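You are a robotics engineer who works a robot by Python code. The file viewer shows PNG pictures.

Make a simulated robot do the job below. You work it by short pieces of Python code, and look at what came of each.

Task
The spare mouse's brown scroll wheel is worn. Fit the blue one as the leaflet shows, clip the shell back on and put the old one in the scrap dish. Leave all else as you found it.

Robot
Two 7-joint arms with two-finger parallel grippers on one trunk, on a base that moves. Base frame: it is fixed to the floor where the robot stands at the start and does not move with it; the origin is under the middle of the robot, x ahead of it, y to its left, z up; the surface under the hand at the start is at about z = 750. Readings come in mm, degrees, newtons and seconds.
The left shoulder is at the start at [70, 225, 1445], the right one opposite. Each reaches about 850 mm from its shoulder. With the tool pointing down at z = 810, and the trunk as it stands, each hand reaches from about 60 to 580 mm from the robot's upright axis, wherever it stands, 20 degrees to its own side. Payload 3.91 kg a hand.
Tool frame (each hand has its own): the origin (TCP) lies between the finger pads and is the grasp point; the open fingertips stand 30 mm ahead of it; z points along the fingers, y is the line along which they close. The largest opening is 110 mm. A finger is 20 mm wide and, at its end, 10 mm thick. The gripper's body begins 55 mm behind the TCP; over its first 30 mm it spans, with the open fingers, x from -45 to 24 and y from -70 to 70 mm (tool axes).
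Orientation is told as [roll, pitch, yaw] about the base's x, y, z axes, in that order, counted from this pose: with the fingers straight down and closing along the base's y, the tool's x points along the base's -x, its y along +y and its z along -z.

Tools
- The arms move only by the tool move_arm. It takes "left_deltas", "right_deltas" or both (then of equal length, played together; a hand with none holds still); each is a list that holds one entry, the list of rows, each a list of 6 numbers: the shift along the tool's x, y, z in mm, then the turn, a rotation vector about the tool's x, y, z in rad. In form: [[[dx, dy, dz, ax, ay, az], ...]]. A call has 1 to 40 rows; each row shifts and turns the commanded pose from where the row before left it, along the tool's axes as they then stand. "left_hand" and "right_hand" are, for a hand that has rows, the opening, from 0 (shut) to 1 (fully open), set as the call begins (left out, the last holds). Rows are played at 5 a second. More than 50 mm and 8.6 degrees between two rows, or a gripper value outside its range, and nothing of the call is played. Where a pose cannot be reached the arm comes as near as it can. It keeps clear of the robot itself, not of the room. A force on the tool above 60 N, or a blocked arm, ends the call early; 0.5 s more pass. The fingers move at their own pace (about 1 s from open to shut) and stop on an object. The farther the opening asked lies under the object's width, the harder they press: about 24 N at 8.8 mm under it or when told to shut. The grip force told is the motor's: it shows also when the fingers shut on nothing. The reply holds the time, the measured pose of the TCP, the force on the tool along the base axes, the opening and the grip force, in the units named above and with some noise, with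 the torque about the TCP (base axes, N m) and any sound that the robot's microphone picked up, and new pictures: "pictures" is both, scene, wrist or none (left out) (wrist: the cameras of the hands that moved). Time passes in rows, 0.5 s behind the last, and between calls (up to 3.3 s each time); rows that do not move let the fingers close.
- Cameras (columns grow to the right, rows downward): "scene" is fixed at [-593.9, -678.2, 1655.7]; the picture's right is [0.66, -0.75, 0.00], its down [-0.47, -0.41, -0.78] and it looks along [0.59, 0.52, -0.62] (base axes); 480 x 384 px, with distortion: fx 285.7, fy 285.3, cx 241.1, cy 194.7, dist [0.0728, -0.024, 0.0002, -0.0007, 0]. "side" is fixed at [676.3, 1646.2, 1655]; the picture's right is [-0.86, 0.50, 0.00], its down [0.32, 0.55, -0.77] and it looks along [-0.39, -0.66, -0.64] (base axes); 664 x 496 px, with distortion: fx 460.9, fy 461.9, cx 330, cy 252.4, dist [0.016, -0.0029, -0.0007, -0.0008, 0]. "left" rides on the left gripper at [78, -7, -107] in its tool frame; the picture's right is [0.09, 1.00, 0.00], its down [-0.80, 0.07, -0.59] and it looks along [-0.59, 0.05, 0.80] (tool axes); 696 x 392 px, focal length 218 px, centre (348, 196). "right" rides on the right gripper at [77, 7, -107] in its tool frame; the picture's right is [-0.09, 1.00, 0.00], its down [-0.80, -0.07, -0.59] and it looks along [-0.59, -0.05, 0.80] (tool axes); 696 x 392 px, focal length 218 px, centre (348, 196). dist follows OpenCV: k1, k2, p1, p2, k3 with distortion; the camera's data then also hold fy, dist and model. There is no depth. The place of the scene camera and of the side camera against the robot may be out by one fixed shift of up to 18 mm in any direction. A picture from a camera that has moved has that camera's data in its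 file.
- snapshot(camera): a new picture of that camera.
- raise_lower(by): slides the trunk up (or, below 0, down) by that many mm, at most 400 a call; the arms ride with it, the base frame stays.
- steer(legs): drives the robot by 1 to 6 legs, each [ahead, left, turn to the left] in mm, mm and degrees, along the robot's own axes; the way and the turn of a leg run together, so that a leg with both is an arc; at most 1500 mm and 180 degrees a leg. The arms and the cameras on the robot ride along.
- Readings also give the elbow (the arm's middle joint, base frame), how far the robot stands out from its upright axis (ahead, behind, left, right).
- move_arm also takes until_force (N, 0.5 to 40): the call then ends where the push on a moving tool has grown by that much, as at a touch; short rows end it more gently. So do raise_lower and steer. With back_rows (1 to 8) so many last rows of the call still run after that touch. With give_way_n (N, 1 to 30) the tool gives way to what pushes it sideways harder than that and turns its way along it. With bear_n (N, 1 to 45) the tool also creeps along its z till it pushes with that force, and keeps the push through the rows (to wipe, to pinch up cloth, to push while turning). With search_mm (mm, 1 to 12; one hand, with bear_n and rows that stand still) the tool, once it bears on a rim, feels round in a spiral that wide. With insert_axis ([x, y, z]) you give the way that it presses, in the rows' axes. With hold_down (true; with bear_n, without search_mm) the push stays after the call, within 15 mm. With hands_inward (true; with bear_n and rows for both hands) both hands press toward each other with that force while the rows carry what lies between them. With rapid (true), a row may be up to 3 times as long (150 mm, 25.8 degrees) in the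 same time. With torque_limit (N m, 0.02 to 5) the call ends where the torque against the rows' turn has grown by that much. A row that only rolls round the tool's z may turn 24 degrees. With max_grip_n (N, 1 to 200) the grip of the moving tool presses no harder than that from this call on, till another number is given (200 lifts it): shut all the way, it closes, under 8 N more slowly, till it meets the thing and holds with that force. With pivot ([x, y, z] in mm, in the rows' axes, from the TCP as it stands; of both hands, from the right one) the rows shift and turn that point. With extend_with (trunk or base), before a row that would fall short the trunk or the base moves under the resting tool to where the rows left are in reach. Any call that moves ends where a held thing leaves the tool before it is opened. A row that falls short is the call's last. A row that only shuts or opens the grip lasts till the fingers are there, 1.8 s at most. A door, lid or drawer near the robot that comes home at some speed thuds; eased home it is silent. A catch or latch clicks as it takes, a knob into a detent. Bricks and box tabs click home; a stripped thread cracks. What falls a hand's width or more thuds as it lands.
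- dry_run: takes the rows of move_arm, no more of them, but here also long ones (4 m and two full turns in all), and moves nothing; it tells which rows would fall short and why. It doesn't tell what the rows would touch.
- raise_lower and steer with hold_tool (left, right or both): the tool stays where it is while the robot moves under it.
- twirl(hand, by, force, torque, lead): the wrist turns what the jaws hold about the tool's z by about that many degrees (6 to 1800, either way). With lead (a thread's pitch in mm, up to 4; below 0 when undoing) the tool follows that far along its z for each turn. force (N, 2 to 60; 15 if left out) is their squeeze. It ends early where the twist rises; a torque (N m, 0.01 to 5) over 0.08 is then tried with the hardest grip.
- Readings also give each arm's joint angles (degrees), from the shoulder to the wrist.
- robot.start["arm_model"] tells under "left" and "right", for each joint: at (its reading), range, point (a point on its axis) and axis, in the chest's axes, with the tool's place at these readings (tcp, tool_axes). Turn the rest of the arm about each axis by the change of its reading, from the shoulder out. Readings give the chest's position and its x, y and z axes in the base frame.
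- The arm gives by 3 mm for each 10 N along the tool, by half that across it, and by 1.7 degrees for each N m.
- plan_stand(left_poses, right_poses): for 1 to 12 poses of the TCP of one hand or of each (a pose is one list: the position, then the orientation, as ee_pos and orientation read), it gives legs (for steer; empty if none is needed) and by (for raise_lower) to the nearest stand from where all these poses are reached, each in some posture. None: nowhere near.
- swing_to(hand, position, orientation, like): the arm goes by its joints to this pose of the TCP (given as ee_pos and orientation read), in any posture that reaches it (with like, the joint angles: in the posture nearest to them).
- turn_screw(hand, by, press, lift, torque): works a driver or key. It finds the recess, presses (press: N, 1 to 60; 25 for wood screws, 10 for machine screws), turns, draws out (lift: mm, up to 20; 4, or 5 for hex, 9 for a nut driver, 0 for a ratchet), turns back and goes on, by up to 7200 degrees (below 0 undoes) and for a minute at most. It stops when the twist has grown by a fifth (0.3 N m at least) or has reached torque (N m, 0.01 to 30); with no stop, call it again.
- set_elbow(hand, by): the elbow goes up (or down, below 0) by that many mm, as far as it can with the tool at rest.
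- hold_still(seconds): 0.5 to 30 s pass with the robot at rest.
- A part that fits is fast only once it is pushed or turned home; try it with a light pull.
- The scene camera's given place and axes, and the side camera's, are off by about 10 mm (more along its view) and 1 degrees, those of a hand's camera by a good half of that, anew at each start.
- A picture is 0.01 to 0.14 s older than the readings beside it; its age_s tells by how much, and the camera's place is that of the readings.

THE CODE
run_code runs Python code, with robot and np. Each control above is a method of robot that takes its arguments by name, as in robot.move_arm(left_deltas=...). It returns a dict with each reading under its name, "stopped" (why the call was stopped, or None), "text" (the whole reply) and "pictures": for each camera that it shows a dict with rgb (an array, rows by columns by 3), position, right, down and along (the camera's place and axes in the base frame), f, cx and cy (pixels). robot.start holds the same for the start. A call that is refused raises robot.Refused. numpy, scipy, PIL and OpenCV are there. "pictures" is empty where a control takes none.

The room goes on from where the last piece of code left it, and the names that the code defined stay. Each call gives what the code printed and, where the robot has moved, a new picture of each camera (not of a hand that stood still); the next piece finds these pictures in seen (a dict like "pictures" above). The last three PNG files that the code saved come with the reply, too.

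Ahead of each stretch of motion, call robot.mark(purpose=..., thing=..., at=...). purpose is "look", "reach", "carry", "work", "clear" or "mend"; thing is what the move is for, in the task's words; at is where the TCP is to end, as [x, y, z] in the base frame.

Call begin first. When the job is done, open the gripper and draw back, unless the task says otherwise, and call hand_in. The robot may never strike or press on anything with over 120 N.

Request:
begin()

```text
The code runs in /workdir/runs/start0.
time: 0.0
left_ee_pos: [427.7, 115.9, 900.2]
left_orientation: [0.0, 0.1, 0.0]
left_wrist_force: [0.5, 0.4, -0.4]
left_wrist_torque: [0.01, 0.0, -0.02]
left_grip_width: 110.1
left_finger_force: 0.0
left_joint angles: [-1.0, -0.5, -18.1, 85.6, 8.4, -84.6, 9.7]
left_elbow: [84.0, 217.2, 1145.3]
right_ee_pos: [399.3, -194.8, 992.1]
right_orientation: [0.0, 0.0, 0.0]
right_wrist_force: [0.7, 0.3, -0.9]
right_wrist_torque: [0.02, 0.0, 0.04]
right_grip_width: 110.1
right_finger_force: 0.0
right_joint angles: [-8.4, -6.1, 4.9, 107.7, -31.4, -100.1, 25.2]
right_elbow: [44.7, -196.3, 1146.2]
trunk travel left (down, up): [-940.0, 0.0]
robot x, y, heading: [4.4, 1.4, 0.0]
stands out: [473.0, 265.0, 282.0, 286.0]
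chest position: [3.1, 0.8, 1445.3]
chest axes: [[1.0, 0.0, -0.0026], [0.0, 1.0, 0.0002], [0.0026, -0.0002, 1.0]]
at 0 s; pictures: scene, right, left, side
```

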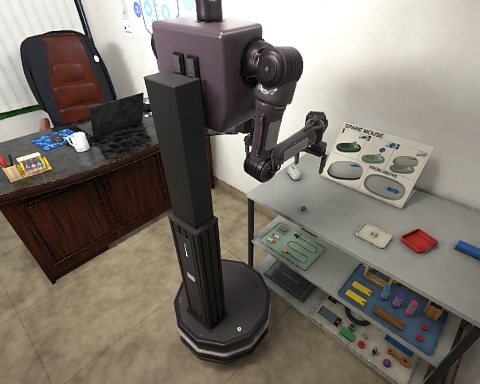

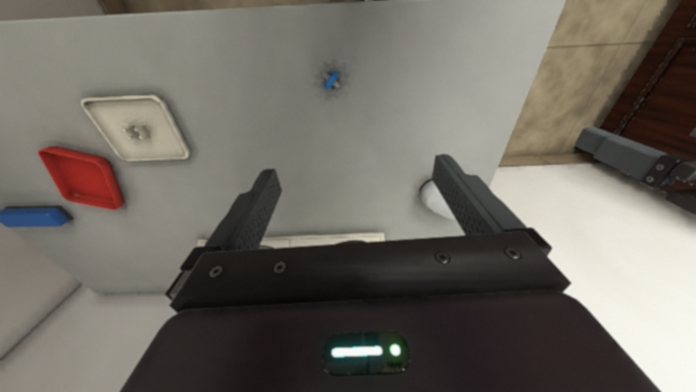

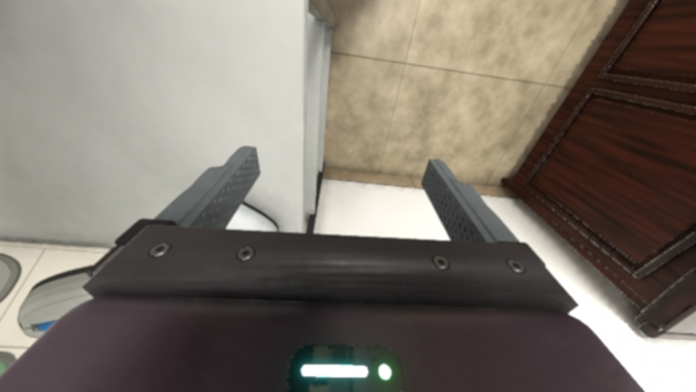

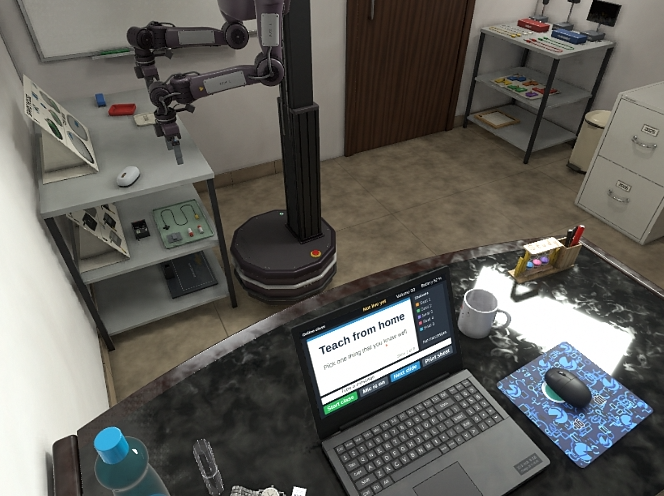

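```python
from PIL import Image
import cv2, json
print(robot.start.keys())
P=robot.start['pictures']
for k,v in P.items():
    print(k,{a:(b if a!='rgb' else b.shape) for a,b in v.items()})
def crop(pic,box,s,name):
    im=pic['rgb'] if isinstance(pic,dict) else pic
    x0,y0,x1,y1=box
    c=cv2.resize(np.ascontiguousarray(im[y0:y1,x0:x1]),None,fx=s,fy=s,interpolation=cv2.INTER_CUBIC)
    Image.fromarray(c).save(name)
crop(P['scene'],(310,110,450,220),8,'a.png')
crop(P['scene'],(260,140,480,290),5,'b.png')
crop(P['side'],(0,60,220,240),5,'c.png')
print(robot.start['arm_model'])
```

```text
dict_keys(['stopped', 'text', 'time', 'left_ee_pos', 'left_orientation', 'left_wrist_force', 'left_wrist_torque', 'left_grip_width', 'left_finger_force', 'left_joint angles', 'left_elbow', 'right_ee_pos', 'right_orientation', 'right_wrist_force', 'right_wrist_torque', 'right_grip_width', 'right_finger_force', 'right_joint angles', 'right_elbow', 'trunk travel left (down, up)', 'robot x, y, heading', 'stands out', 'chest position', 'chest axes', 'pictures', 'arm_model'])
scene {'position': array([-593.9, -678.2, 1655.7]), 'right': array([ 0.658, -0.753,  0.   ]), 'down': array([-0.4682, -0.4092, -0.7832]), 'along': array([ 0.5897,  0.5153, -0.6218]), 'f': 285.7, 'cx': 241.1, 'cy': 194.7, 'fy': 285.3, 'dist': array([ 0.0728, -0.024 ,  0.0002, -0.0007,  0.    ]), 'model': 'radial', 'age_s': 0.048, 'rgb': (384, 480, 3)}
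right {'position': array([ 320.4, -186.9, 1098.6]), 'right': array([0.0888, 0.996 , 0.0015]), 'down': array([ 0.8012, -0.0724,  0.594 ]), 'along': array([ 0.5917, -0.0516, -0.8045]), 'f': 217.9, 'cx': 348.0, 'cy': 196.0, 'age_s': 0.04, 'rgb': (392, 696, 3)}
left {'position': array([ 350.8,  107.3, 1008.1]), 'right': array([-8.95e-02,  9.96e-01, -5.00e-04]), 'down': array([0.8019, 0.0724, 0.5929]), 'along': array([ 0.5906,  0.0526, -0.8052]), 'f': 217.9, 'cx': 348.0, 'cy': 196.0, 'age_s': 0.05, 'rgb': (392, 696, 3)}
side {'position': array([ 676.3, 1646.2, 1655. ]), 'right': array([-0.8637,  0.504 ,  0.    ]), 'down': array([ 0.3231,  0.5536, -0.7675]), 'along': array([-0.3869, -0.6629, -0.641 ]), 'f': 460.9, 'cx': 330.0, 'cy': 252.4, 'fy': 461.9, 'dist': array([ 0.016 , -0.0029, -0.0007, -0.0008,  0.    ]), 'model': 'radial', 'age_s': 0.041, 'rgb': (496, 664, 3)}
{'left': {'at': [-0.98, -0.48, -18.05, 85.56, 8.43, -84.63, 9.66], 'range': [[-66.0, 170.0], [-23.0, 147.0], [-147.0, 147.0], [2.0, 144.0], [-84.0, 84.0], [-115.0, 115.0], [-172.0, 172.0]], 'point': [[66.2, 155.3, 0.3], [66.2, 225.3, 0.3], [64.9, 224.5, -89.7], [80.9, 216.5, -299.9], [348.9, 128.6, -345.0], [422.6, 116.1, -351.7], [422.8, 116.1, -406.7]], 'axis': [[0.0, -1.0, 0.0002], [0.9999, 0.0, -0.0146], [0.0146, 0.0086, 0.9999], [-0.3097, -0.9507, 0.0127], [0.0881, -0.0154, 0.996], [-0.1677, -0.9858, -0.0004], [-0.0041, 0.0002, 1.0]], 'slides': [False, False, False, False, False, False, False], 'tcp': [423.4, 116.0, -541.7], 'tool_axes': [[-1.0, -0.0001, -0.0041], [-0.0001, 1.0, -0.0002], [0.0041, -0.0002, -1.0]]}, 'right': {'at': [-8.45, -6.07, 4.93, 107.72, -31.4, -100.1, 25.22], 'range': [[-66.0, 170.0], [-23.0, 147.0], [-147.0, 147.0], [2.0, 144.0], [-84.0, 84.0], [-115.0, 115.0], [-172.0, 172.0]], 'point':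 [[66.2, -154.7, 0.4], [66.2, -224.7, 0.4], [53.3, -215.2, -88.1], [42.9, -194.8, -297.8], [325.9, -225.6, -273.6], [392.6, -194.2, -260.2], [392.9, -194.2, -315.2]], 'axis': [[0.0, -1.0, 0.0002], [-0.9895, 0.0, 0.1443], [-0.1435, 0.1055, -0.984], [-0.1002, -0.9907, -0.0916], [0.1629, 0.0745, -0.9838], [0.4259, -0.9047, 0.002], [0.0043, -0.0002, -1.0]], 'slides': [False, False, False, False, False, False, False], 'tcp': [393.4, -194.2, -450.2], 'tool_axes': [[-1.0, 0.0001, -0.0043], [0.0001, 1.0, -0.0002], [0.0043, -0.0002, -1.0]]}}
at 0 s; pictures: a.png, b.png, c.png
```

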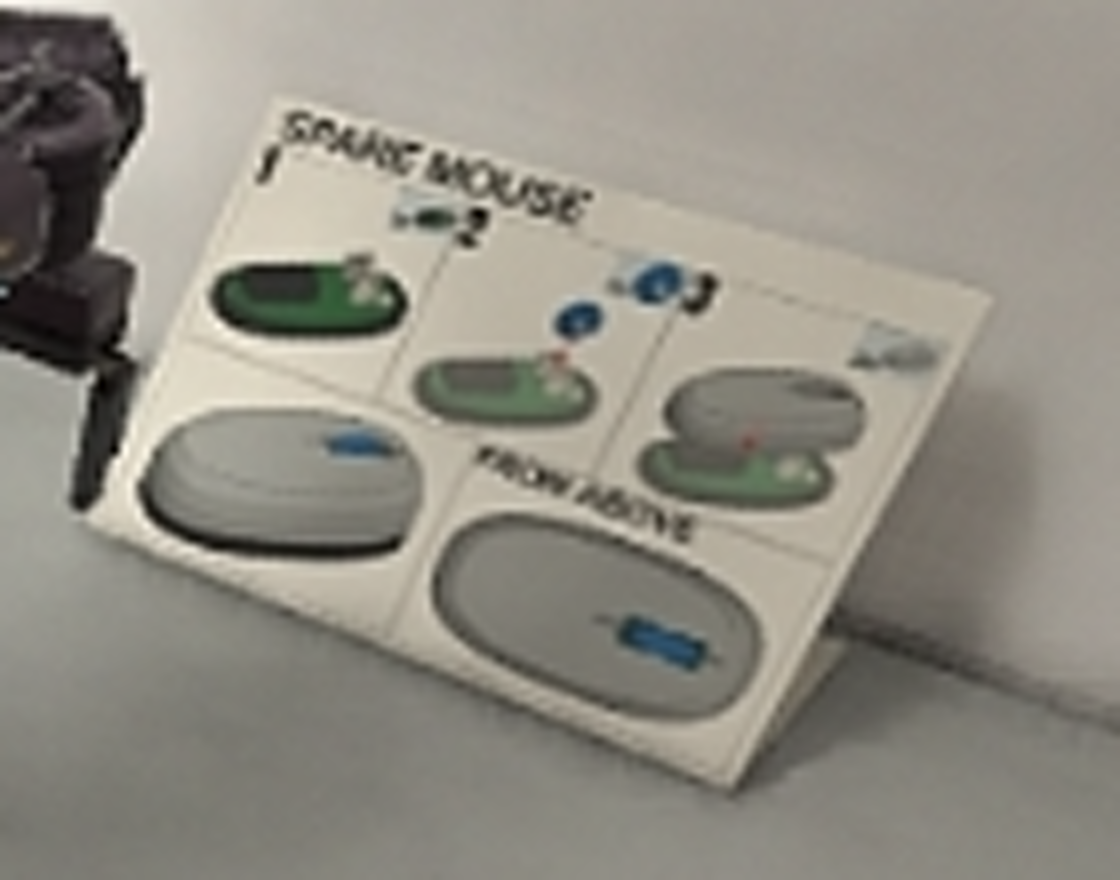

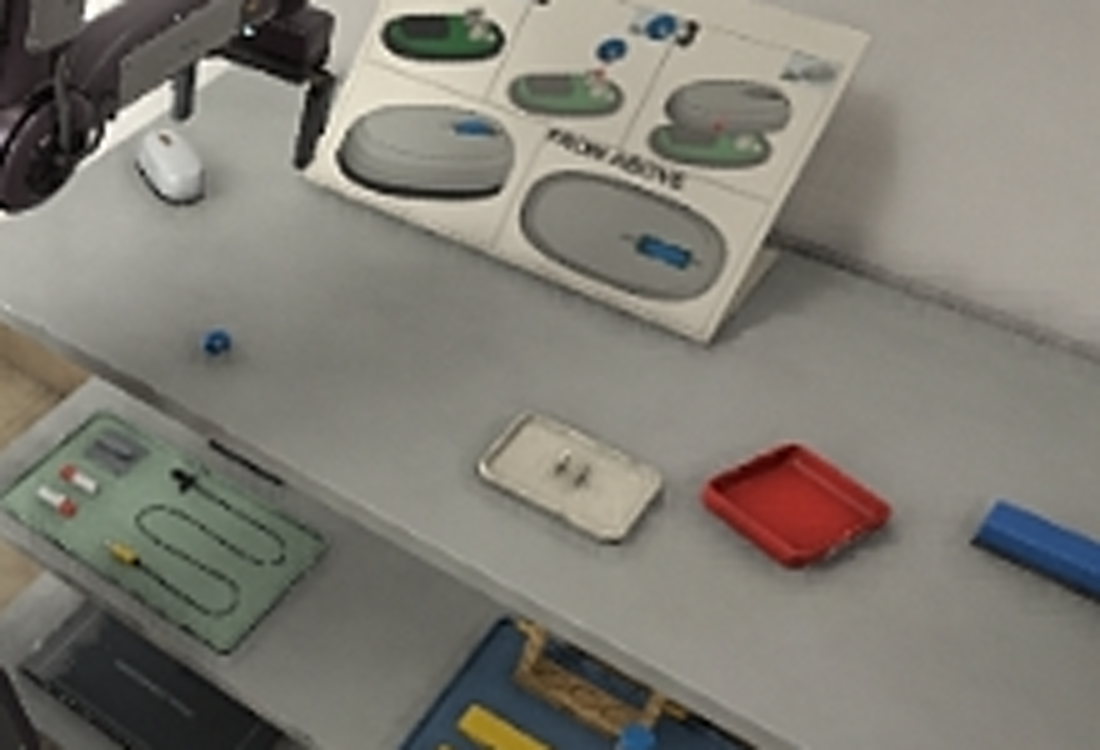

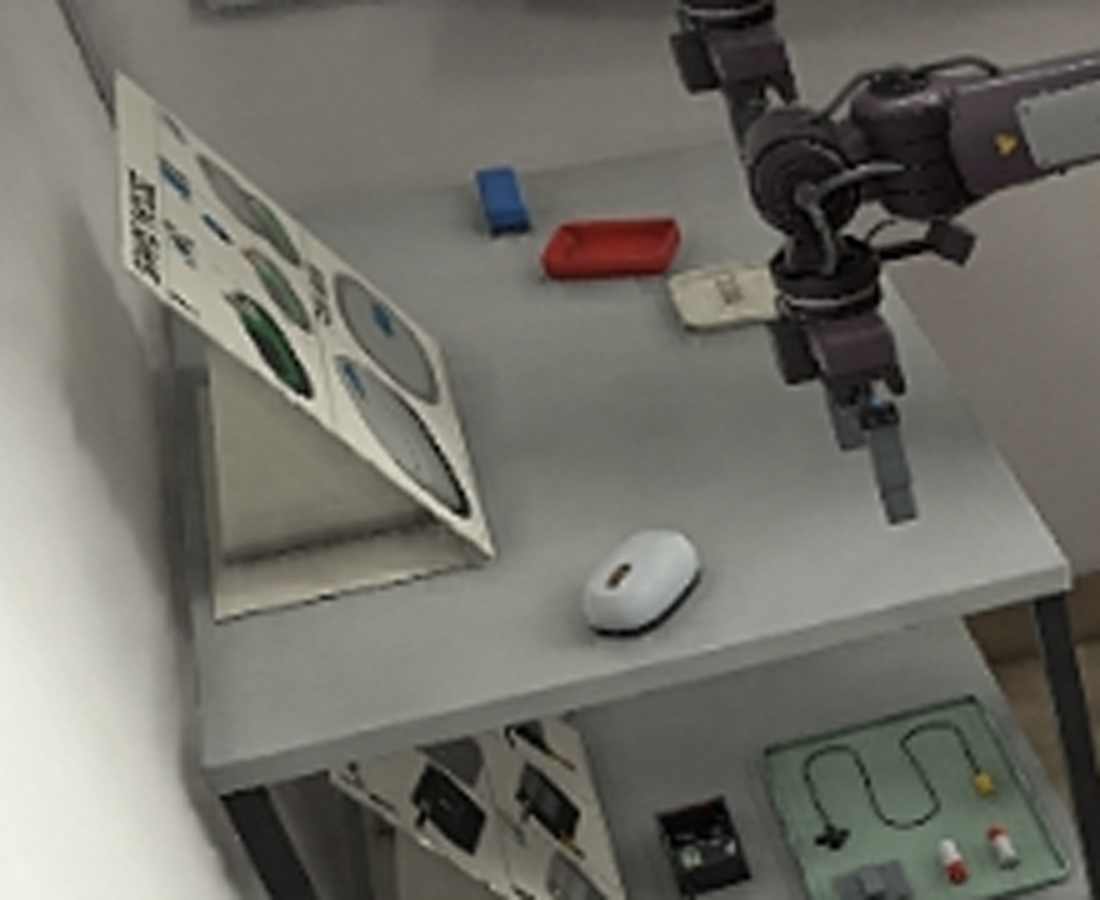

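```python
from scipy.spatial.transform import Rotation as Rot
def avg(cam,n=8):
    ims=[];
    for i in range(n):
        r=robot.snapshot(camera=cam)
        p=r['pictures'][cam] if 'pictures' in r else r
        ims.append(p['rgb'].astype(np.float32))
    q=dict(p); q['rgb']=np.clip(np.mean(ims,0),0,255).astype(np.uint8); q['f32']=np.mean(ims,0)
    return q
def ray(p,u,v):
    if 'dist' in p:
        K=np.array([[p['f'],0,p['cx']],[0,p['fy'],p['cy']],[0,0,1]])
        x,y=cv2.undistortPoints(np.array([[[u,v]]],float),K,np.array(p['dist']))[0,0]
    else:
        x=(u-p['cx'])/p['f']; y=(v-p['cy'])/p['f']
    d=x*np.array(p['right'])+y*np.array(p['down'])+np.array(p['along'])
    return np.array(p['position'],float),d/np.linalg.norm(d)
def onz(p,u,v,z):
    o,d=ray(p,u,v); return o+d*(z-o[2])/d[2]
def proj(p,X):
    X=np.atleast_2d(np.array(X,float))-p['position']
    c=np.stack([X@p['right'],X@p['down'],X@p['along']],1)
    if 'dist' in p:
        K=np.array([[p['f'],0,p['cx']],[0,p['fy'],p['cy']],[0,0,1]])
        return cv2.projectPoints(c,np.zeros(3),np.zeros(3),K,np.array(p['dist']))[0][:,0]
    return np.stack([p['cx']+p['f']*c[:,0]/c[:,2],p['cy']+p['f']*c[:,1]/c[:,2]],1)
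def tri(obs):
    A=np.zeros((3,3));b=np.zeros(3)
    for p,u,v in obs:
        o,d=ray(p,u,v);M=np.eye(3)-np.outer(d,d);A+=M;b+=M@o
    X=np.linalg.solve(A,b)
    return X,[np.round(proj(p,X)[0]-[u,v],1) for p,u,v in obs]
S0={c:avg(c) for c in ['scene','side','left','right']}
crop(S0['scene'],(315,115,440,215),9,'a.png')
crop(S0['right'],(290,40,380,120),10,'b.png')
crop(S0['right'],(0,70,220,240),5,'c.png')
print(robot.snapshot(camera='left').keys())
```

```text
dict_keys(['stopped', 'text', 'taken', 'pictures'])
at 0 s; pictures: a.png, b.png, c.png
```

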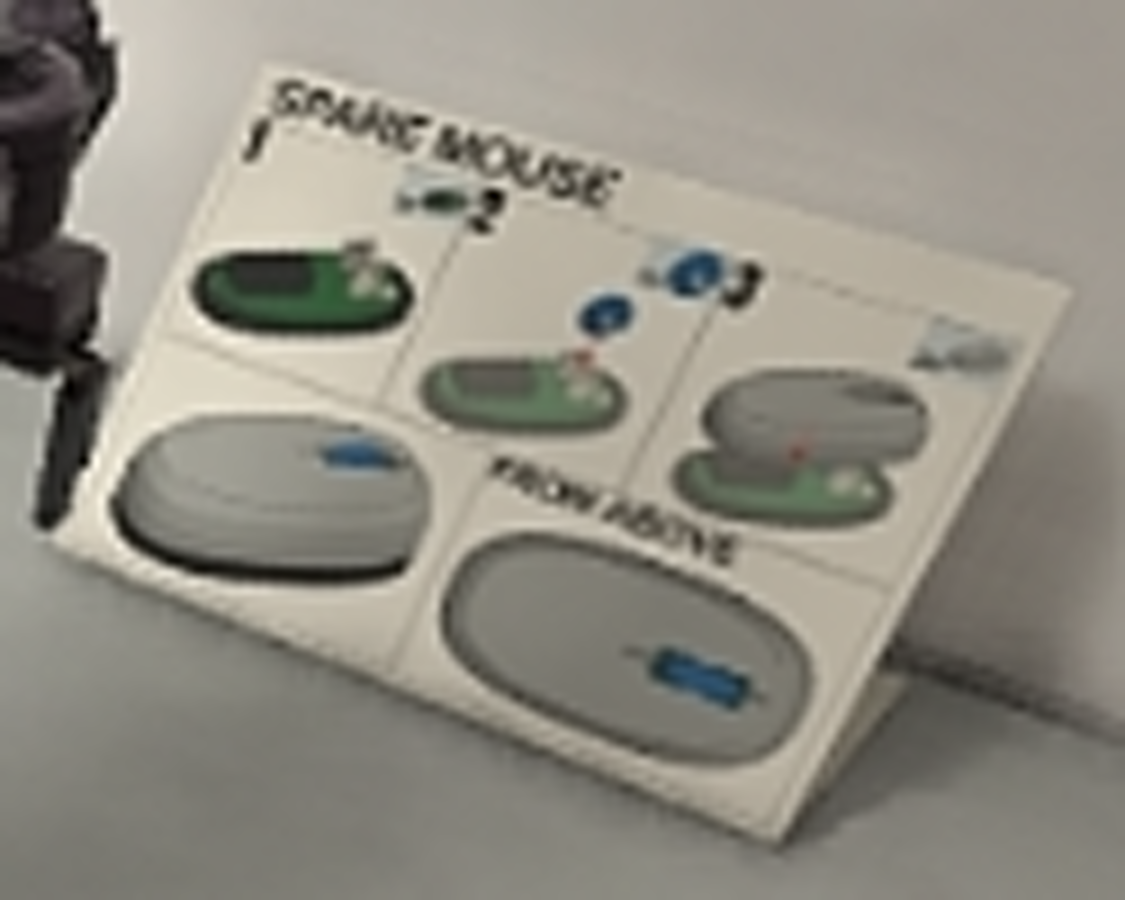

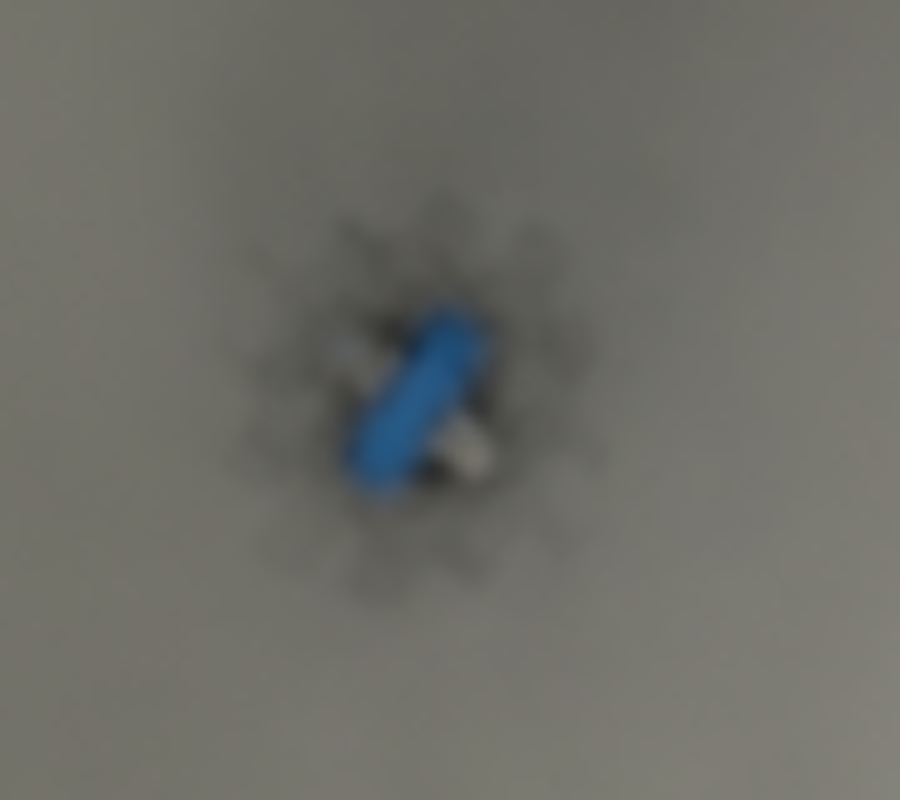

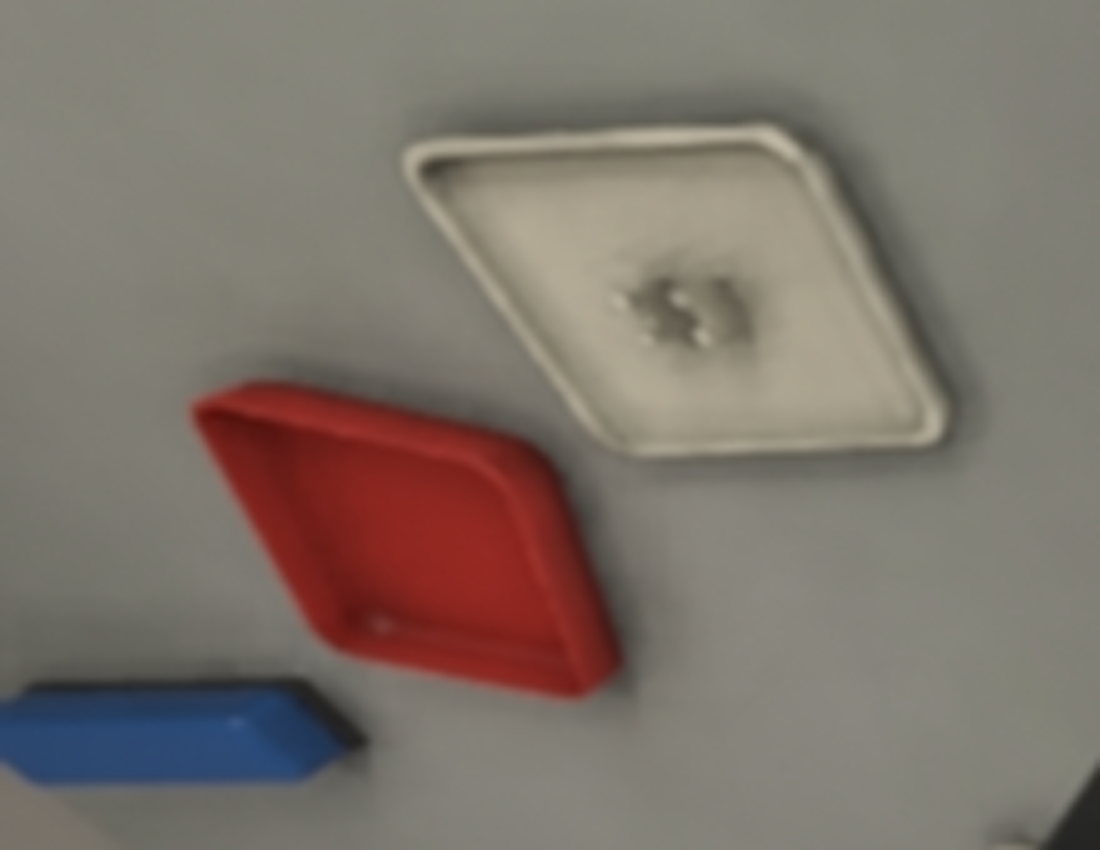

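```python
crop(S0['scene'],(275,150,325,220),14,'a.png')
crop(S0['side'],(105,155,150,195),20,'b.png')
crop(S0['scene'],(350,215,450,265),11,'c.png')
print('wheel',tri([(S0['right'],331.7,80),(S0['scene'],303.4,208.6)]))
print('wheel on z',onz(S0['right'],331.7,80,762),onz(S0['scene'],303.4,208.6,762))
print('mouse',tri([(S0['side'],128.3,176),(S0['scene'],294,173)]))
print('mouse on z',onz(S0['side'],128.3,176,770),onz(S0['scene'],294,173,770))
print('tray',tri([(S0['right'],137,132),(S0['scene'],374.4,234),(S0['side'],146,118)]))
print('red',tri([(S0['right'],81,178),(S0['scene'],419,241),(S0['side'],122,109)]))
for uv in [(565,0),(497,165),(0,24),(200,238),(384,234)]:
    print(uv,onz(S0['right'],*uv,750))
for uv in [(309,0),(307,200)]:
    print(uv,onz(S0['left'],*uv,750))
for uv in [(214,174),(41,213),(98.5,171),(43,183),(88,130)]:
    print(uv,onz(S0['side'],*uv,750))
print('leaflet top',tri([(S0['side'],24,74.5),(S0['scene'],434,147)]),tri([(S0['side'],24.6,112.5),(S0['scene'],344,122)]))
```

```text
wheel (array([ 372.78942697, -219.44198935,  753.25039135]), [array([-3.5,  3.2]), array([-1.4,  0. ])])
wheel on z [ 368.01013767 -213.19639176  762.        ] [ 367.768157   -228.87349788  762.        ]
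mouse (array([570.82325536, -37.73672117, 770.53502689]), [array([-1.8, -1. ]), array([-1. ,  0.9])])
mouse on z [566.52366417 -27.71863074 770.        ] [582.19604153 -36.79732942 770.        ]
tray (array([ 401.86540928, -531.22791361,  768.40828666]), [array([-9.9, -5.6]), array([-3.4,  0.9]), array([-4.2, -0.2])])
red (array([ 473.05074976, -678.96491476,  773.42350727]), [array([-8.5, -2.3]), array([-3.5,  1.3]), array([-3.5, -0.5])])
(565, 0) [309.83170315  75.18340671 750.        ]
(497, 165) [531.77745078  64.2563162  750.        ]
(0, 24) [ 270.51919944 -620.02995936  750.        ]
(200, 238) [ 666.37204706 -561.23938593  750.        ]
(384, 234) [ 691.60290931 -136.98467111  750.        ]
(309, 0) [328.68397851  70.50846825 750.        ]
(307, 200) [552.98490386  63.92336845 750.        ]
(214, 174) [278.3085774   82.20420962 750.        ]
(41, 213) [870.0654205   38.92484808 750.        ]
(98.5, 171) [ 654.6177455  -160.80932953  750.        ]
(43, 183) [ 845.87982509 -169.50549262  750.        ]
(88, 130) [ 631.99724008 -562.05228278  750.        ]
leaflet top (array([ 785.80093562, -566.49296684, 1024.31608651]), [array([-2.2, -2.3]), array([-1.8,  2. ])]) (array([ 807.04698075, -155.42467326, 1020.09801974]), [array([-1. , -0.9]), array([-0.5,  0.6])])
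at 0 s; pictures: a.png, b.png, c.png
```

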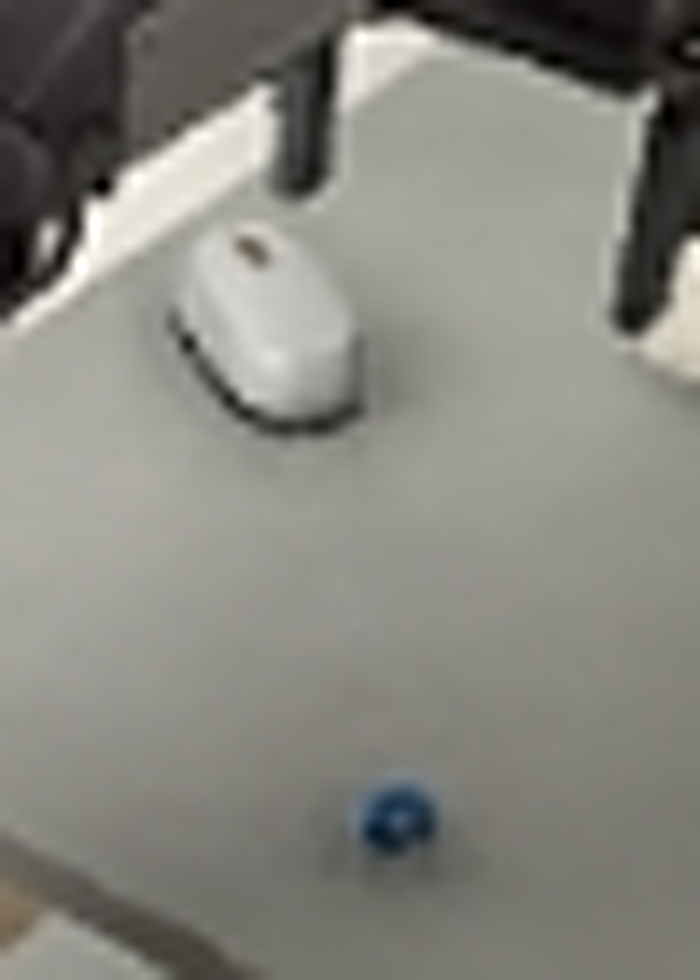

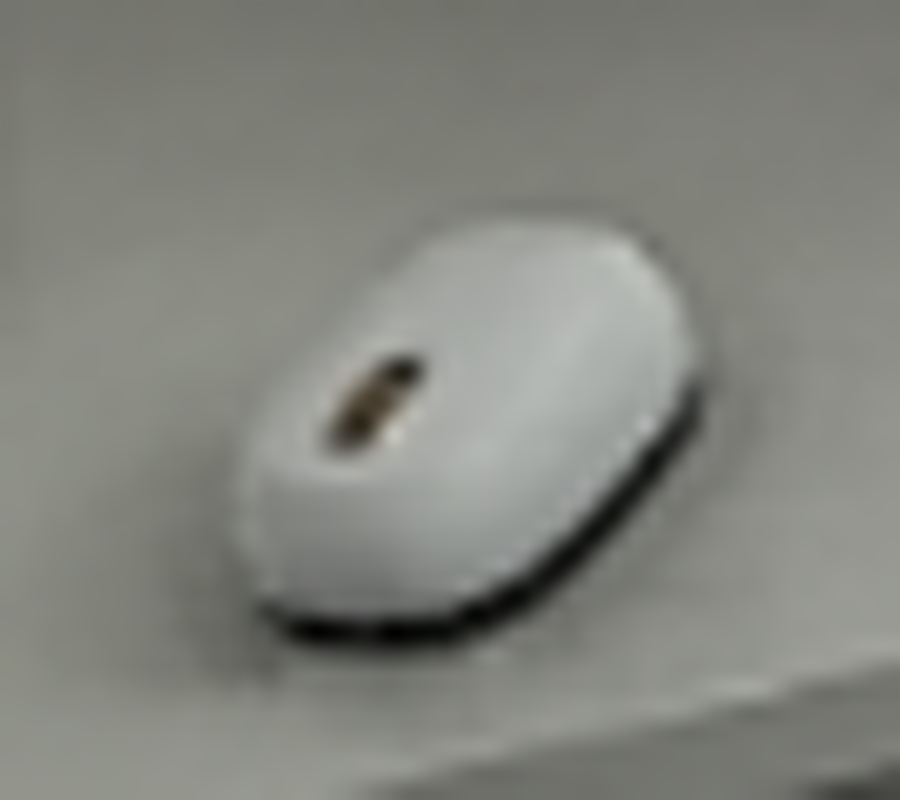

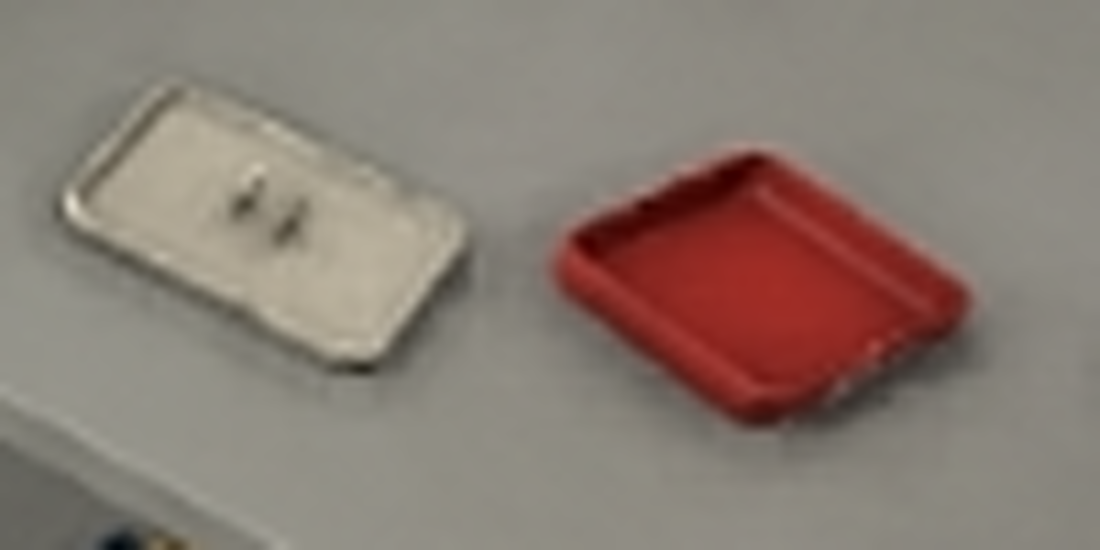

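```python
def topview(p,c,half,z,s,yaw=0,grid=10):
    # image: up = +a (heading), left = +b
    n=int(2*half*s)
    a=half-(np.arange(n)+.5)/s
    A,B=np.meshgrid(a,a,indexing='ij')
    ca,sa=np.cos(np.radians(yaw)),np.sin(np.radians(yaw))
    X=np.stack([c[0]+A*ca-B*sa,c[1]+A*sa+B*ca,np.full_like(A,z)],-1).reshape(-1,3)
    uv=proj(p,X).reshape(n,n,2).astype(np.float32)
    im=cv2.remap(p['rgb'],uv[...,0]-PO,uv[...,1]-PO,cv2.INTER_CUBIC)
    if grid:
        ov=im.copy()
        for g in np.arange(-(half//grid)*grid,half+1,grid):
            k=int(round((half-g)*s))
            col=(255,0,0) if g==0 else (255,255,0)
            cv2.line(ov,(k,0),(k,n),col,1);cv2.line(ov,(0,k),(n,k),col,1)
        im=cv2.addWeighted(im,.75,ov,.25,0)
    return im
PO=0.5
a=np.hstack([topview(S0['side'],(570,-32),90,752,3.5),topview(S0['scene'],(570,-32),90,752,3.5)])
Image.fromarray(a).save('a.png')
a=np.hstack([topview(S0['left'],(570,-32),90,752,3.5),topview(S0['right'],(570,-32),90,752,3.5)])
Image.fromarray(a).save('b.png')
print(robot.plan_stand(left_poses=[[570,-32,780,0,0,50],[570,-32,880,0,0,50]],right_poses=[[590,-10,780,0,0,50],[590,-10,780,0,0,-40],[473,-679,800,0,0,-40],[368,-213,780,0,0,-40]])['text'])
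```

```text
legs: None
by: None
at 0 s; pictures: scene, side, a.png, b.png
```

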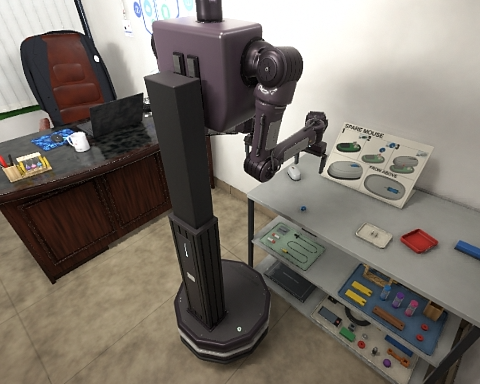

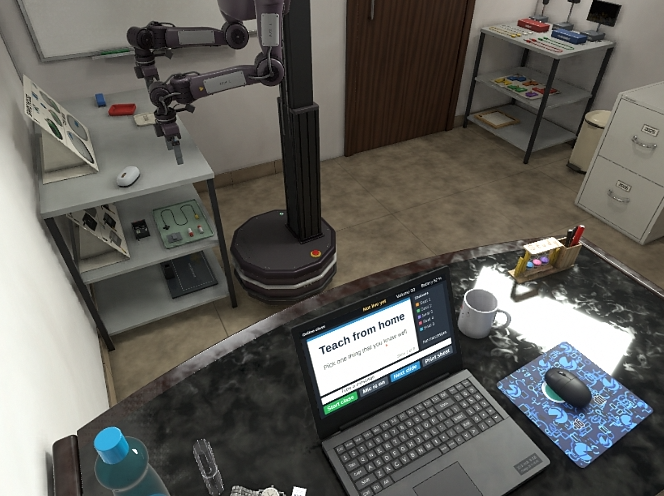

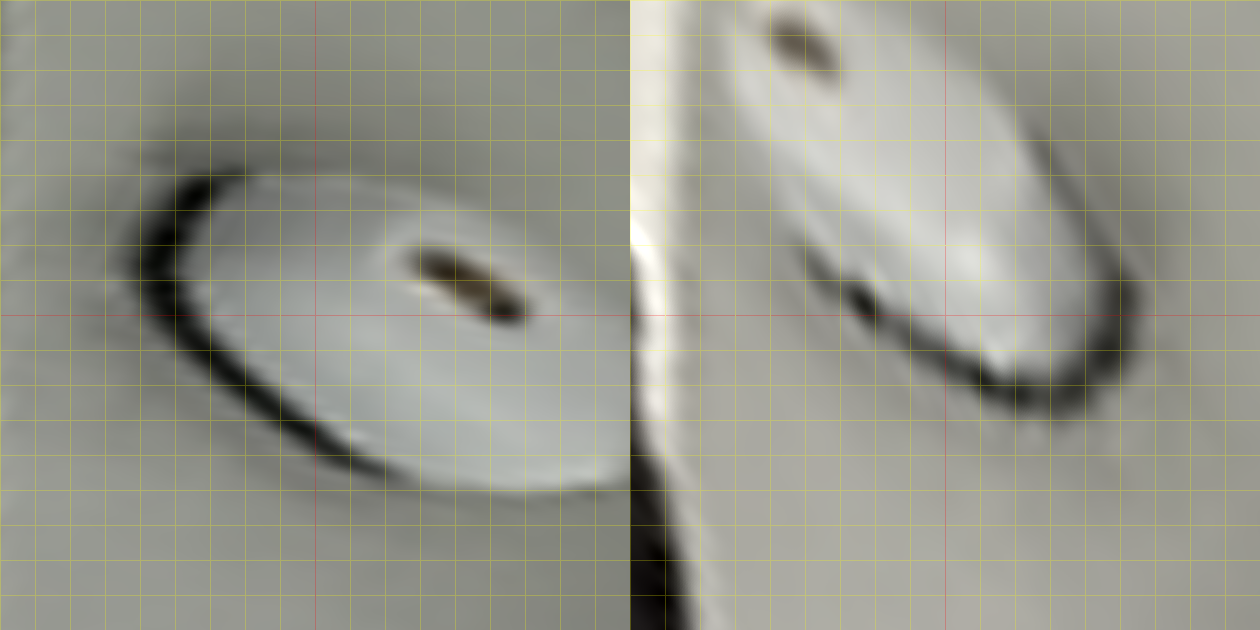

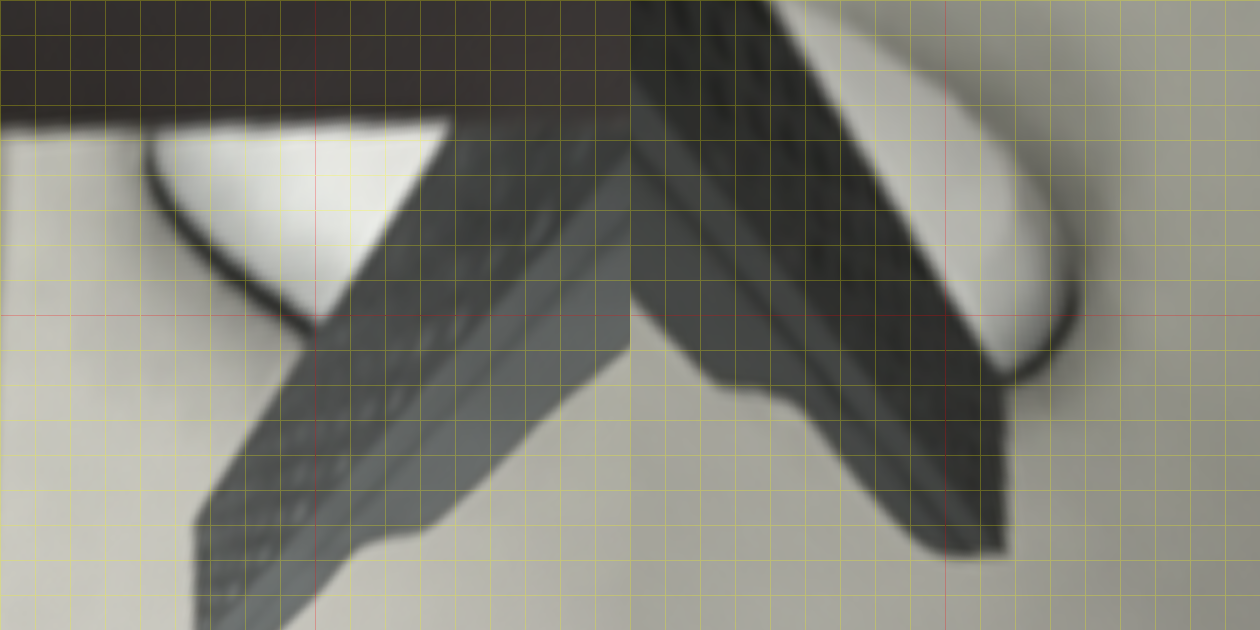

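```python
from scipy.optimize import least_squares
AM=robot.start['arm_model']
R0=np.diag([-1.,1,-1])
def RofO(o): return Rot.from_euler('xyz',o,degrees=True).as_matrix()@R0
def OofR(R): return Rot.from_matrix(R@R0.T).as_euler('xyz',degrees=True)
def fk(h,q,chest):
    m=AM[h];R=np.eye(3);t=np.zeros(3);pts=[]
    for i in range(7):
        a=np.array(m['axis'][i]);a/=np.linalg.norm(a);p=np.array(m['point'][i])
        pts.append(R@p+t+chest)
        Ri=Rot.from_rotvec(a*np.radians(q[i]-m['at'][i])).as_matrix()
        t=R@(p-Ri@p)+t;R=R@Ri
    return R@np.array(m['tcp'])+t+chest,R@np.array(m['tool_axes']).T,np.array(pts)
def ik(h,pos,R,chest,q0=None):
    m=AM[h];q0=np.array(m['at'] if q0 is None else q0,float);lo,hi=np.array(m['range']).T
    def f(q):
        p,Rq,_=fk(h,q,chest)
        return np.r_[p-pos,Rot.from_matrix(Rq@R.T).as_rotvec()*300,(q-q0)*.003]
    s=least_squares(f,np.clip(q0,lo+2.1,hi-2.1),bounds=(lo+2,hi-2))
    return np.round(s.x),round(np.linalg.norm(s.fun[:6]),1),np.round(fk(h,s.x,chest)[2][3])
for dz in [0,-150,-250,-330]:
    ch=np.array([3.1,.8,1445.3+dz]);print(dz)
    for h,p,o in [('left',[590,-28,780],[0,0,58]),('left',[590,-28,880],[0,0,58]),('left',[590,-28,780],[0,0,-122]),('left',[590,-28,780],[0,0,-32]),('right',[605,-5,790],[0,0,58]),('right',[605,-5,790],[0,0,-32]),('right',[465,-670,810],[0,0,-32]),('right',[368,-213,780],[0,0,-32])]:
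        print(' ',h,p,o,ik(h,np.array(p),RofO(o),ch))
print(robot.plan_stand(left_poses=[[590,-28,780,0,0,58],[590,-28,880,0,0,58]])['text'])
print(robot.plan_stand(right_poses=[[605,-5,790,0,0,58],[605,-5,790,0,0,-32]])['text'])
print(robot.plan_stand(right_poses=[[465,-670,810,0,0,-32]])['text'])
```

```text
0
  left [590, -28, 780] [0, 0, 58] (array([ 43., -18., -19.,   7.,  -0., -47.,  84.]), np.float64(80.2), array([ 275.,  126., 1251.]))
  left [590, -28, 880] [0, 0, 58] (array([ 50., -20., -16.,   7.,  -0., -58.,  84.]), np.float64(25.9), array([ 295.,  116., 1280.]))
  left [590, -28, 780] [0, 0, -122] (array([ 43., -18., -19.,   7.,  -0., -47., -96.]), np.float64(80.3), array([ 275.,  126., 1251.]))
  left [590, -28, 780] [0, 0, -32] (array([ 43., -18., -19.,   7.,  -0., -47.,  -6.]), np.float64(80.2), array([ 275.,  126., 1251.]))
  right [605, -5, 790] [0, 0, 58] (array([ 44., -16., -16.,   7.,  -0., -48., -36.]), np.float64(74.0), array([ 283., -137., 1253.]))
  right [605, -5, 790] [0, 0, -32] (array([ 44., -16., -16.,   7.,  -0., -48.,  54.]), np.float64(74.0), array([ 283., -137., 1253.]))
  right [465, -670, 810] [0, 0, -32] (array([ 37.,  34.,  37.,   7.,  -0., -49., -16.]), np.float64(75.1), array([ 227., -402., 1262.]))
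  right [368, -213, 780] [0, 0, -32] (array([ -7.,   2.,  -3.,  71.,  -4., -64.,  39.]), np.float64(0.0), array([  54., -233., 1146.]))
-150
  left [590, -28, 780] [0, 0, 58] (array([ 53., -21., -16.,   8.,  -3., -64.,  87.]), np.float64(3.0), array([ 304.,  113., 1145.]))
  left [590, -28, 880] [0, 0, 58] (array([ 41., -21., -21.,  43.,  29., -88.,  58.]), np.float64(0.0), array([ 267.,  112., 1100.]))
  left [590, -28, 780] [0, 0, -122] (array([ 53., -21., -16.,   8.,  -3., -64., -93.]), np.float64(3.1), array([ 304.,  113., 1145.]))
  left [590, -28, 780] [0, 0, -32] (array([ 53., -21., -16.,   8.,  -3., -64.,  -3.]), np.float64(3.0), array([ 304.,  113., 1145.]))
  right [605, -5, 790] [0, 0, 58] (array([ 52., -17., -16.,  14.,  -8., -68., -28.]), np.float64(0.0), array([ 307., -133., 1135.]))
  right [605, -5, 790] [0, 0, -32] (array([ 50., -18., -14.,  16.,   0., -69.,  54.]), np.float64(0.0), array([ 302., -129., 1130.]))
  right [465, -670, 810] [0, 0, -32] (array([ 49.,  40.,  30.,   7.,  -0., -66., -16.]), np.float64(3.9), array([ 248., -425., 1162.]))
  right [368, -213, 780] [0, 0, -32] (array([-15.,   0.,   1., 103., -16., -88.,  46.]), np.float64(0.0), array([  11., -225., 1001.]))
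-250
  left [590, -28, 780] [0, 0, 58] (array([ 41., -21., -21.,  43.,  29., -88.,  58.]), np.float64(0.0), array([ 267.,  112., 1000.]))
  left [590, -28, 880] [0, 0, 58] (array([  44.,  -18.,  -28.,   56.,   32., -105.,   59.]), np.float64(0.0), array([ 281.,  126., 1006.]))
  left [590, -28, 780] [0, 0, -122] (array([ 45., -15., -17.,  41., -34., -87., -65.]), np.float64(0.0), array([ 286.,  142., 1005.]))
  left [590, -28, 780] [0, 0, -32] (array([ 40., -17., -19.,  47.,  -2., -90.,  -4.]), np.float64(0.0), array([267., 131., 990.]))
  right [605, -5, 790] [0, 0, 58] (array([ 44., -13., -13.,  44., -31., -90.,  -8.]), np.float64(0.0), array([ 286., -152., 1000.]))
  right [605, -5, 790] [0, 0, -32] (array([ 41., -15., -16.,  49.,  -3., -92.,  57.]), np.float64(0.0), array([ 272., -143.,  989.]))
  right [465, -670, 810] [0, 0, -32] (array([ 36.,  36.,  39.,  41., -23., -91.,   3.]), np.float64(0.0), array([ 221., -412., 1016.]))
  right [368, -213, 780] [0, 0, -32] (array([ -14.,   -7.,    6.,  118.,  -21., -105.,   45.]), np.float64(0.0), array([  19., -190.,  901.]))
-330
  left [590, -28, 780] [0, 0, 58] (array([  43.,  -18.,  -27.,   54.,   32., -102.,   58.]), np.float64(0.0), array([277., 124., 923.]))
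  left [590, -28, 880] [0, 0, 58] (array([  47.,  -20.,  -17.,   63.,    0., -113.,   84.]), np.float64(6.9), array([289., 119., 941.]))
  left [590, -28, 780] [0, 0, -122] (array([  44.,  -19.,   -9.,   53.,  -36., -102.,  -67.]), np.float64(0.0), array([280., 125., 926.]))
  left [590, -28, 780] [0, 0, -32] (array([  41.,  -18.,  -19.,   58.,   -2., -102.,   -4.]), np.float64(0.0), array([270., 128., 914.]))
  right [605, -5, 790] [0, 0, 58] (array([  45.,  -17.,   -5.,   54.,  -37., -104.,   -6.]), np.float64(0.0), array([ 286., -135.,  927.]))
  right [605, -5, 790] [0, 0, -32] (array([  42.,  -16.,  -14.,   59.,   -7., -104.,   59.]), np.float64(0.0), array([ 277., -139.,  916.]))
  right [465, -670, 810] [0, 0, -32] (array([  39.,   35.,   42.,   51.,  -24., -103.,    3.]), np.float64(0.0), array([ 232., -408.,  942.]))
  right [368, -213, 780] [0, 0, -32] (array([ -13.,    0.,   -2.,  128.,   -0., -113.,   34.]), np.float64(19.5), array([  24., -226.,  818.]))
legs: [[0.0, 0.0, -30.0]]
by: -200.0
legs: [[0.0, 0.0, 30.0]]
by: -200.0
legs: [[0.0, -150.0, 0.0]]
by: -300.0
at 0 s; pictures: scene, side
```

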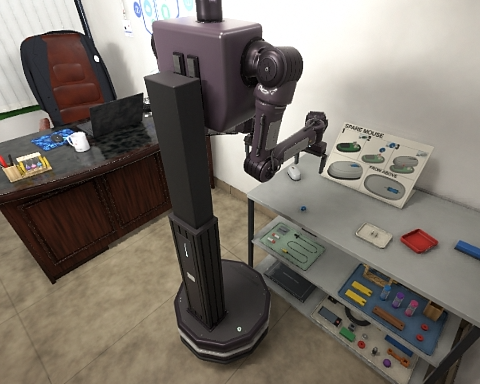

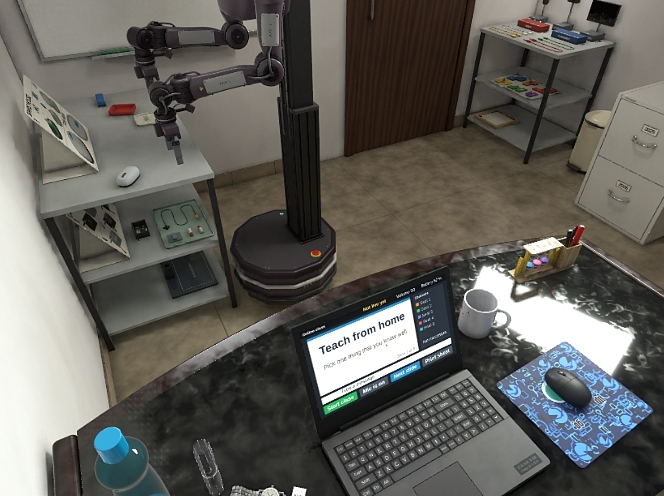

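```python
from scipy.spatial.transform import Slerp
from scipy.interpolate import CubicSpline, PchipInterpolator
last=robot.start
def pose(h,r=None):
    r=r or last
    return np.array(r[h+'_ee_pos'],float),RofO(r[h+'_orientation'])
def path(h,wps,n=None,v=35,w=7,start=None,ease=True):
    p0,Ra=start or pose(h)
    ps=[p0]+[np.array(a,float) for a,b in wps]
    Rs=[Ra]+[RofO(b) if np.ndim(b)==1 else b for a,b in wps]
    d=[max(np.linalg.norm(ps[i+1]-ps[i])/v,np.degrees(Rot.from_matrix(Rs[i].T@Rs[i+1]).magnitude())/w,1e-3) for i in range(len(wps))]
    s=np.r_[0,np.cumsum(d)]
    if n is None: n=max(2,int(np.ceil(s[-1]*(1.25 if ease else 1))))
    t=np.linspace(0,1,n+1)
    if ease: t=0.55*t+0.45*(3*t**2-2*t**3)
    t=np.clip(t*s[-1],0,s[-1])
    pp=PchipInterpolator(s,np.array(ps))(t)
    RR=Slerp(s,Rot.from_matrix(np.array(Rs)))(t).as_matrix()
    rows=[np.r_[RR[i].T@(pp[i+1]-pp[i]),Rot.from_matrix(RR[i].T@RR[i+1]).as_rotvec()].tolist() for i in range(n)]
    return rows
def show(r):
    global last
    last=r
    print('t',r['time'],'stopped',r['stopped'])
    for h in ['left','right']:
        print(h,r[h+'_ee_pos'],r[h+'_orientation'],'F',r[h+'_wrist_force'],'T',r[h+'_wrist_torque'],'w',r[h+'_grip_width'],'gf',r[h+'_finger_force'],'q',r[h+'_joint angles'])
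    known=('time','left_','right_','trunk','robot x','stands','chest')
    for l in r['text'].split('\n'):
        if not l.startswith(known): print('  >',l)
    print('chest',r['chest position'])
    return r
def camat(h,p,R):
    P0=robot.start['pictures'][h];p0,Ra=pose(h,robot.start)
    q={k:P0[k] for k in ['f','cx','cy']}
    q['position']=p+R@(Ra.T@(P0['position']-p0))
    for k in ['right','down','along']: q[k]=R@(Ra.T@P0[k])
    return q
pts=[[590,-28,770],[655,-160,750],[632,-562,750],[807,-155,1020],[786,-566,1024]]
for p,o in [([530,-300,1020],[0,-45,0]),([540,-300,1020],[0,-50,0]),([500,-280,1000],[0,-52,5])]:
    c=camat('right',np.array(p),RofO(o));print(p,o,c['position'].round(),proj(c,pts).round().tolist())
    for dz in [0,-220]: print(ik('right',np.array(p),RofO(o),np.array([3.1,.8,1445.3+dz])))
for dz in [0,-220]: print(ik('left',np.array([550,-10,890]),RofO([0,0,58]),np.array([3.1,.8,1445.3+dz])))
L=path('left',[([550,-10,890],[0,0,58])],n=11);Rr=path('right',[([540,-300,1020],[0,-50,0])],n=11)
print(robot.dry_run(left_deltas=[L],right_deltas=[Rr])['text'])
```

```text
[530, -300, 1020] [0, -45, 0] [ 399. -292. 1040.] [[608.0, -64.0], [445.0, 2.0], [141.0, 20.0], [436.0, 213.0], [211.0, 229.0]]
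(array([ -9.,   5.,  12., 103., -19., -48.,  11.]), np.float64(0.0), array([  42., -254., 1148.]))
(array([ 15., -19.,  30., 124., -35., -89.,  -0.]), np.float64(0.0), array([ 161., -137.,  953.]))
[540, -300, 1020] [0, -50, 0] [ 408. -292. 1028.] [[650.0, -117.0], [455.0, -34.0], [113.0, -12.0], [436.0, 199.0], [208.0, 217.0]]
(array([ -9.,   4.,  12., 101., -17., -41.,   8.]), np.float64(0.0), array([  40., -249., 1148.]))
(array([ 14., -18.,  31., 124., -41., -82.,   5.]), np.float64(0.0), array([ 155., -140.,  950.]))
[500, -280, 1000] [0, -52, 5] [ 367. -284. 1003.] [[559.0, -27.0], [418.0, 12.0], [95.0, 9.0], [404.0, 207.0], [191.0, 225.0]]
(array([-17.,   0.,  15., 104., -22., -34.,   4.]), np.float64(0.0), array([   2., -230., 1153.]))
(array([ 13., -21.,  42., 127., -82., -75.,  33.]), np.float64(3.1), array([ 150., -129.,  952.]))
(array([ 37., -21., -13.,  26.,  20., -66.,  63.]), np.float64(0.0), array([ 254.,  114., 1236.]))
(array([  35.,  -12.,  -33.,   70.,   32., -109.,   61.]), np.float64(0.0), array([251., 155., 997.]))
every row is in reach
at 0 s; pictures: scene, side
```

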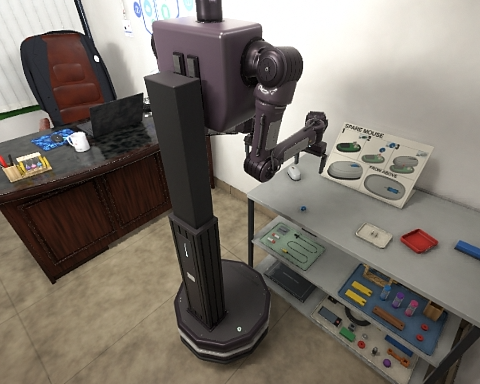

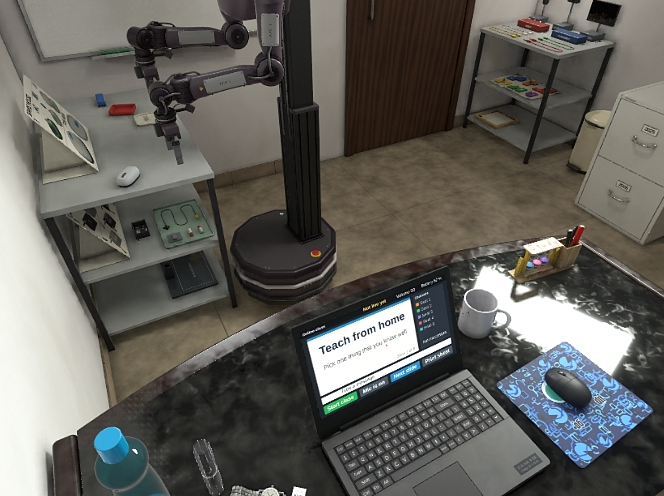

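```python
robot.mark(purpose='reach',thing="spare mouse's shell",at=[590,-28,778])
L=path('left',[([550,-20,885],[0,0,58])],n=11);Rr=path('right',[([575,-345,1010],[0,-42,0])],n=11)
d=robot.dry_run(left_deltas=[L],right_deltas=[Rr])['text'];print(d)
if 'every row' in d:
    show(robot.move_arm(left_deltas=[L],right_deltas=[Rr]))
    show(robot.raise_lower(by=-215,hold_tool='both'))
    S1={c:avg(c) for c in ['left','right','side','scene']}
    im=S1['right']['rgb'][::-1,::-1]
    crop(im,(150,140,560,392),3,'a.png')
```

```text
every row is in reach
t 5.2 stopped None
left [551.5, -21.6, 885.2] [0.3, 0.0, 57.8] F [-0.4, 0.0, 0.1] T [0.03, -0.04, 0.02] w 110.1 gf 0.1 q [44.0, -14.9, -29.6, 19.1, -23.0, -62.3, 109.8]
right [571.8, -344.9, 1011.1] [0.0, -42.0, 0.0] F [0.0, -0.4, 0.2] T [0.0, 0.01, 0.03] w 110.1 gf 0.1 q [0.5, 9.5, 15.8, 91.5, -26.9, -48.8, 15.0]
  > left joints allow a turn about the tool's z of: [30.0, 0.0]
  > right joints allow a turn about the tool's z of: [60.0, -260.0]
chest [5.1, -3.3, 1445.9]
t 7.1 stopped None
left [550.2, -20.5, 886.4] [0.1, 0.1, 57.9] F [-0.1, 0.6, -0.1] T [0.0, 0.0, 0.0] w 110.1 gf 0.0 q [35.0, -11.5, -20.9, 50.2, -40.3, -85.5, 121.6]
right [571.7, -345.0, 1011.3] [0.0, -42.0, -0.1] F [-0.2, -0.1, -0.4] T [-0.01, 0.02, 0.03] w 110.1 gf 0.1 q [6.4, 5.3, 24.0, 102.6, -43.9, -63.9, 23.8]
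  > left hand out of reach, approached as far as the arm can: row 1
chest [5.5, -1.8, 1348.3]
at 7 s; pictures: scene, right, left, side, a.png
```

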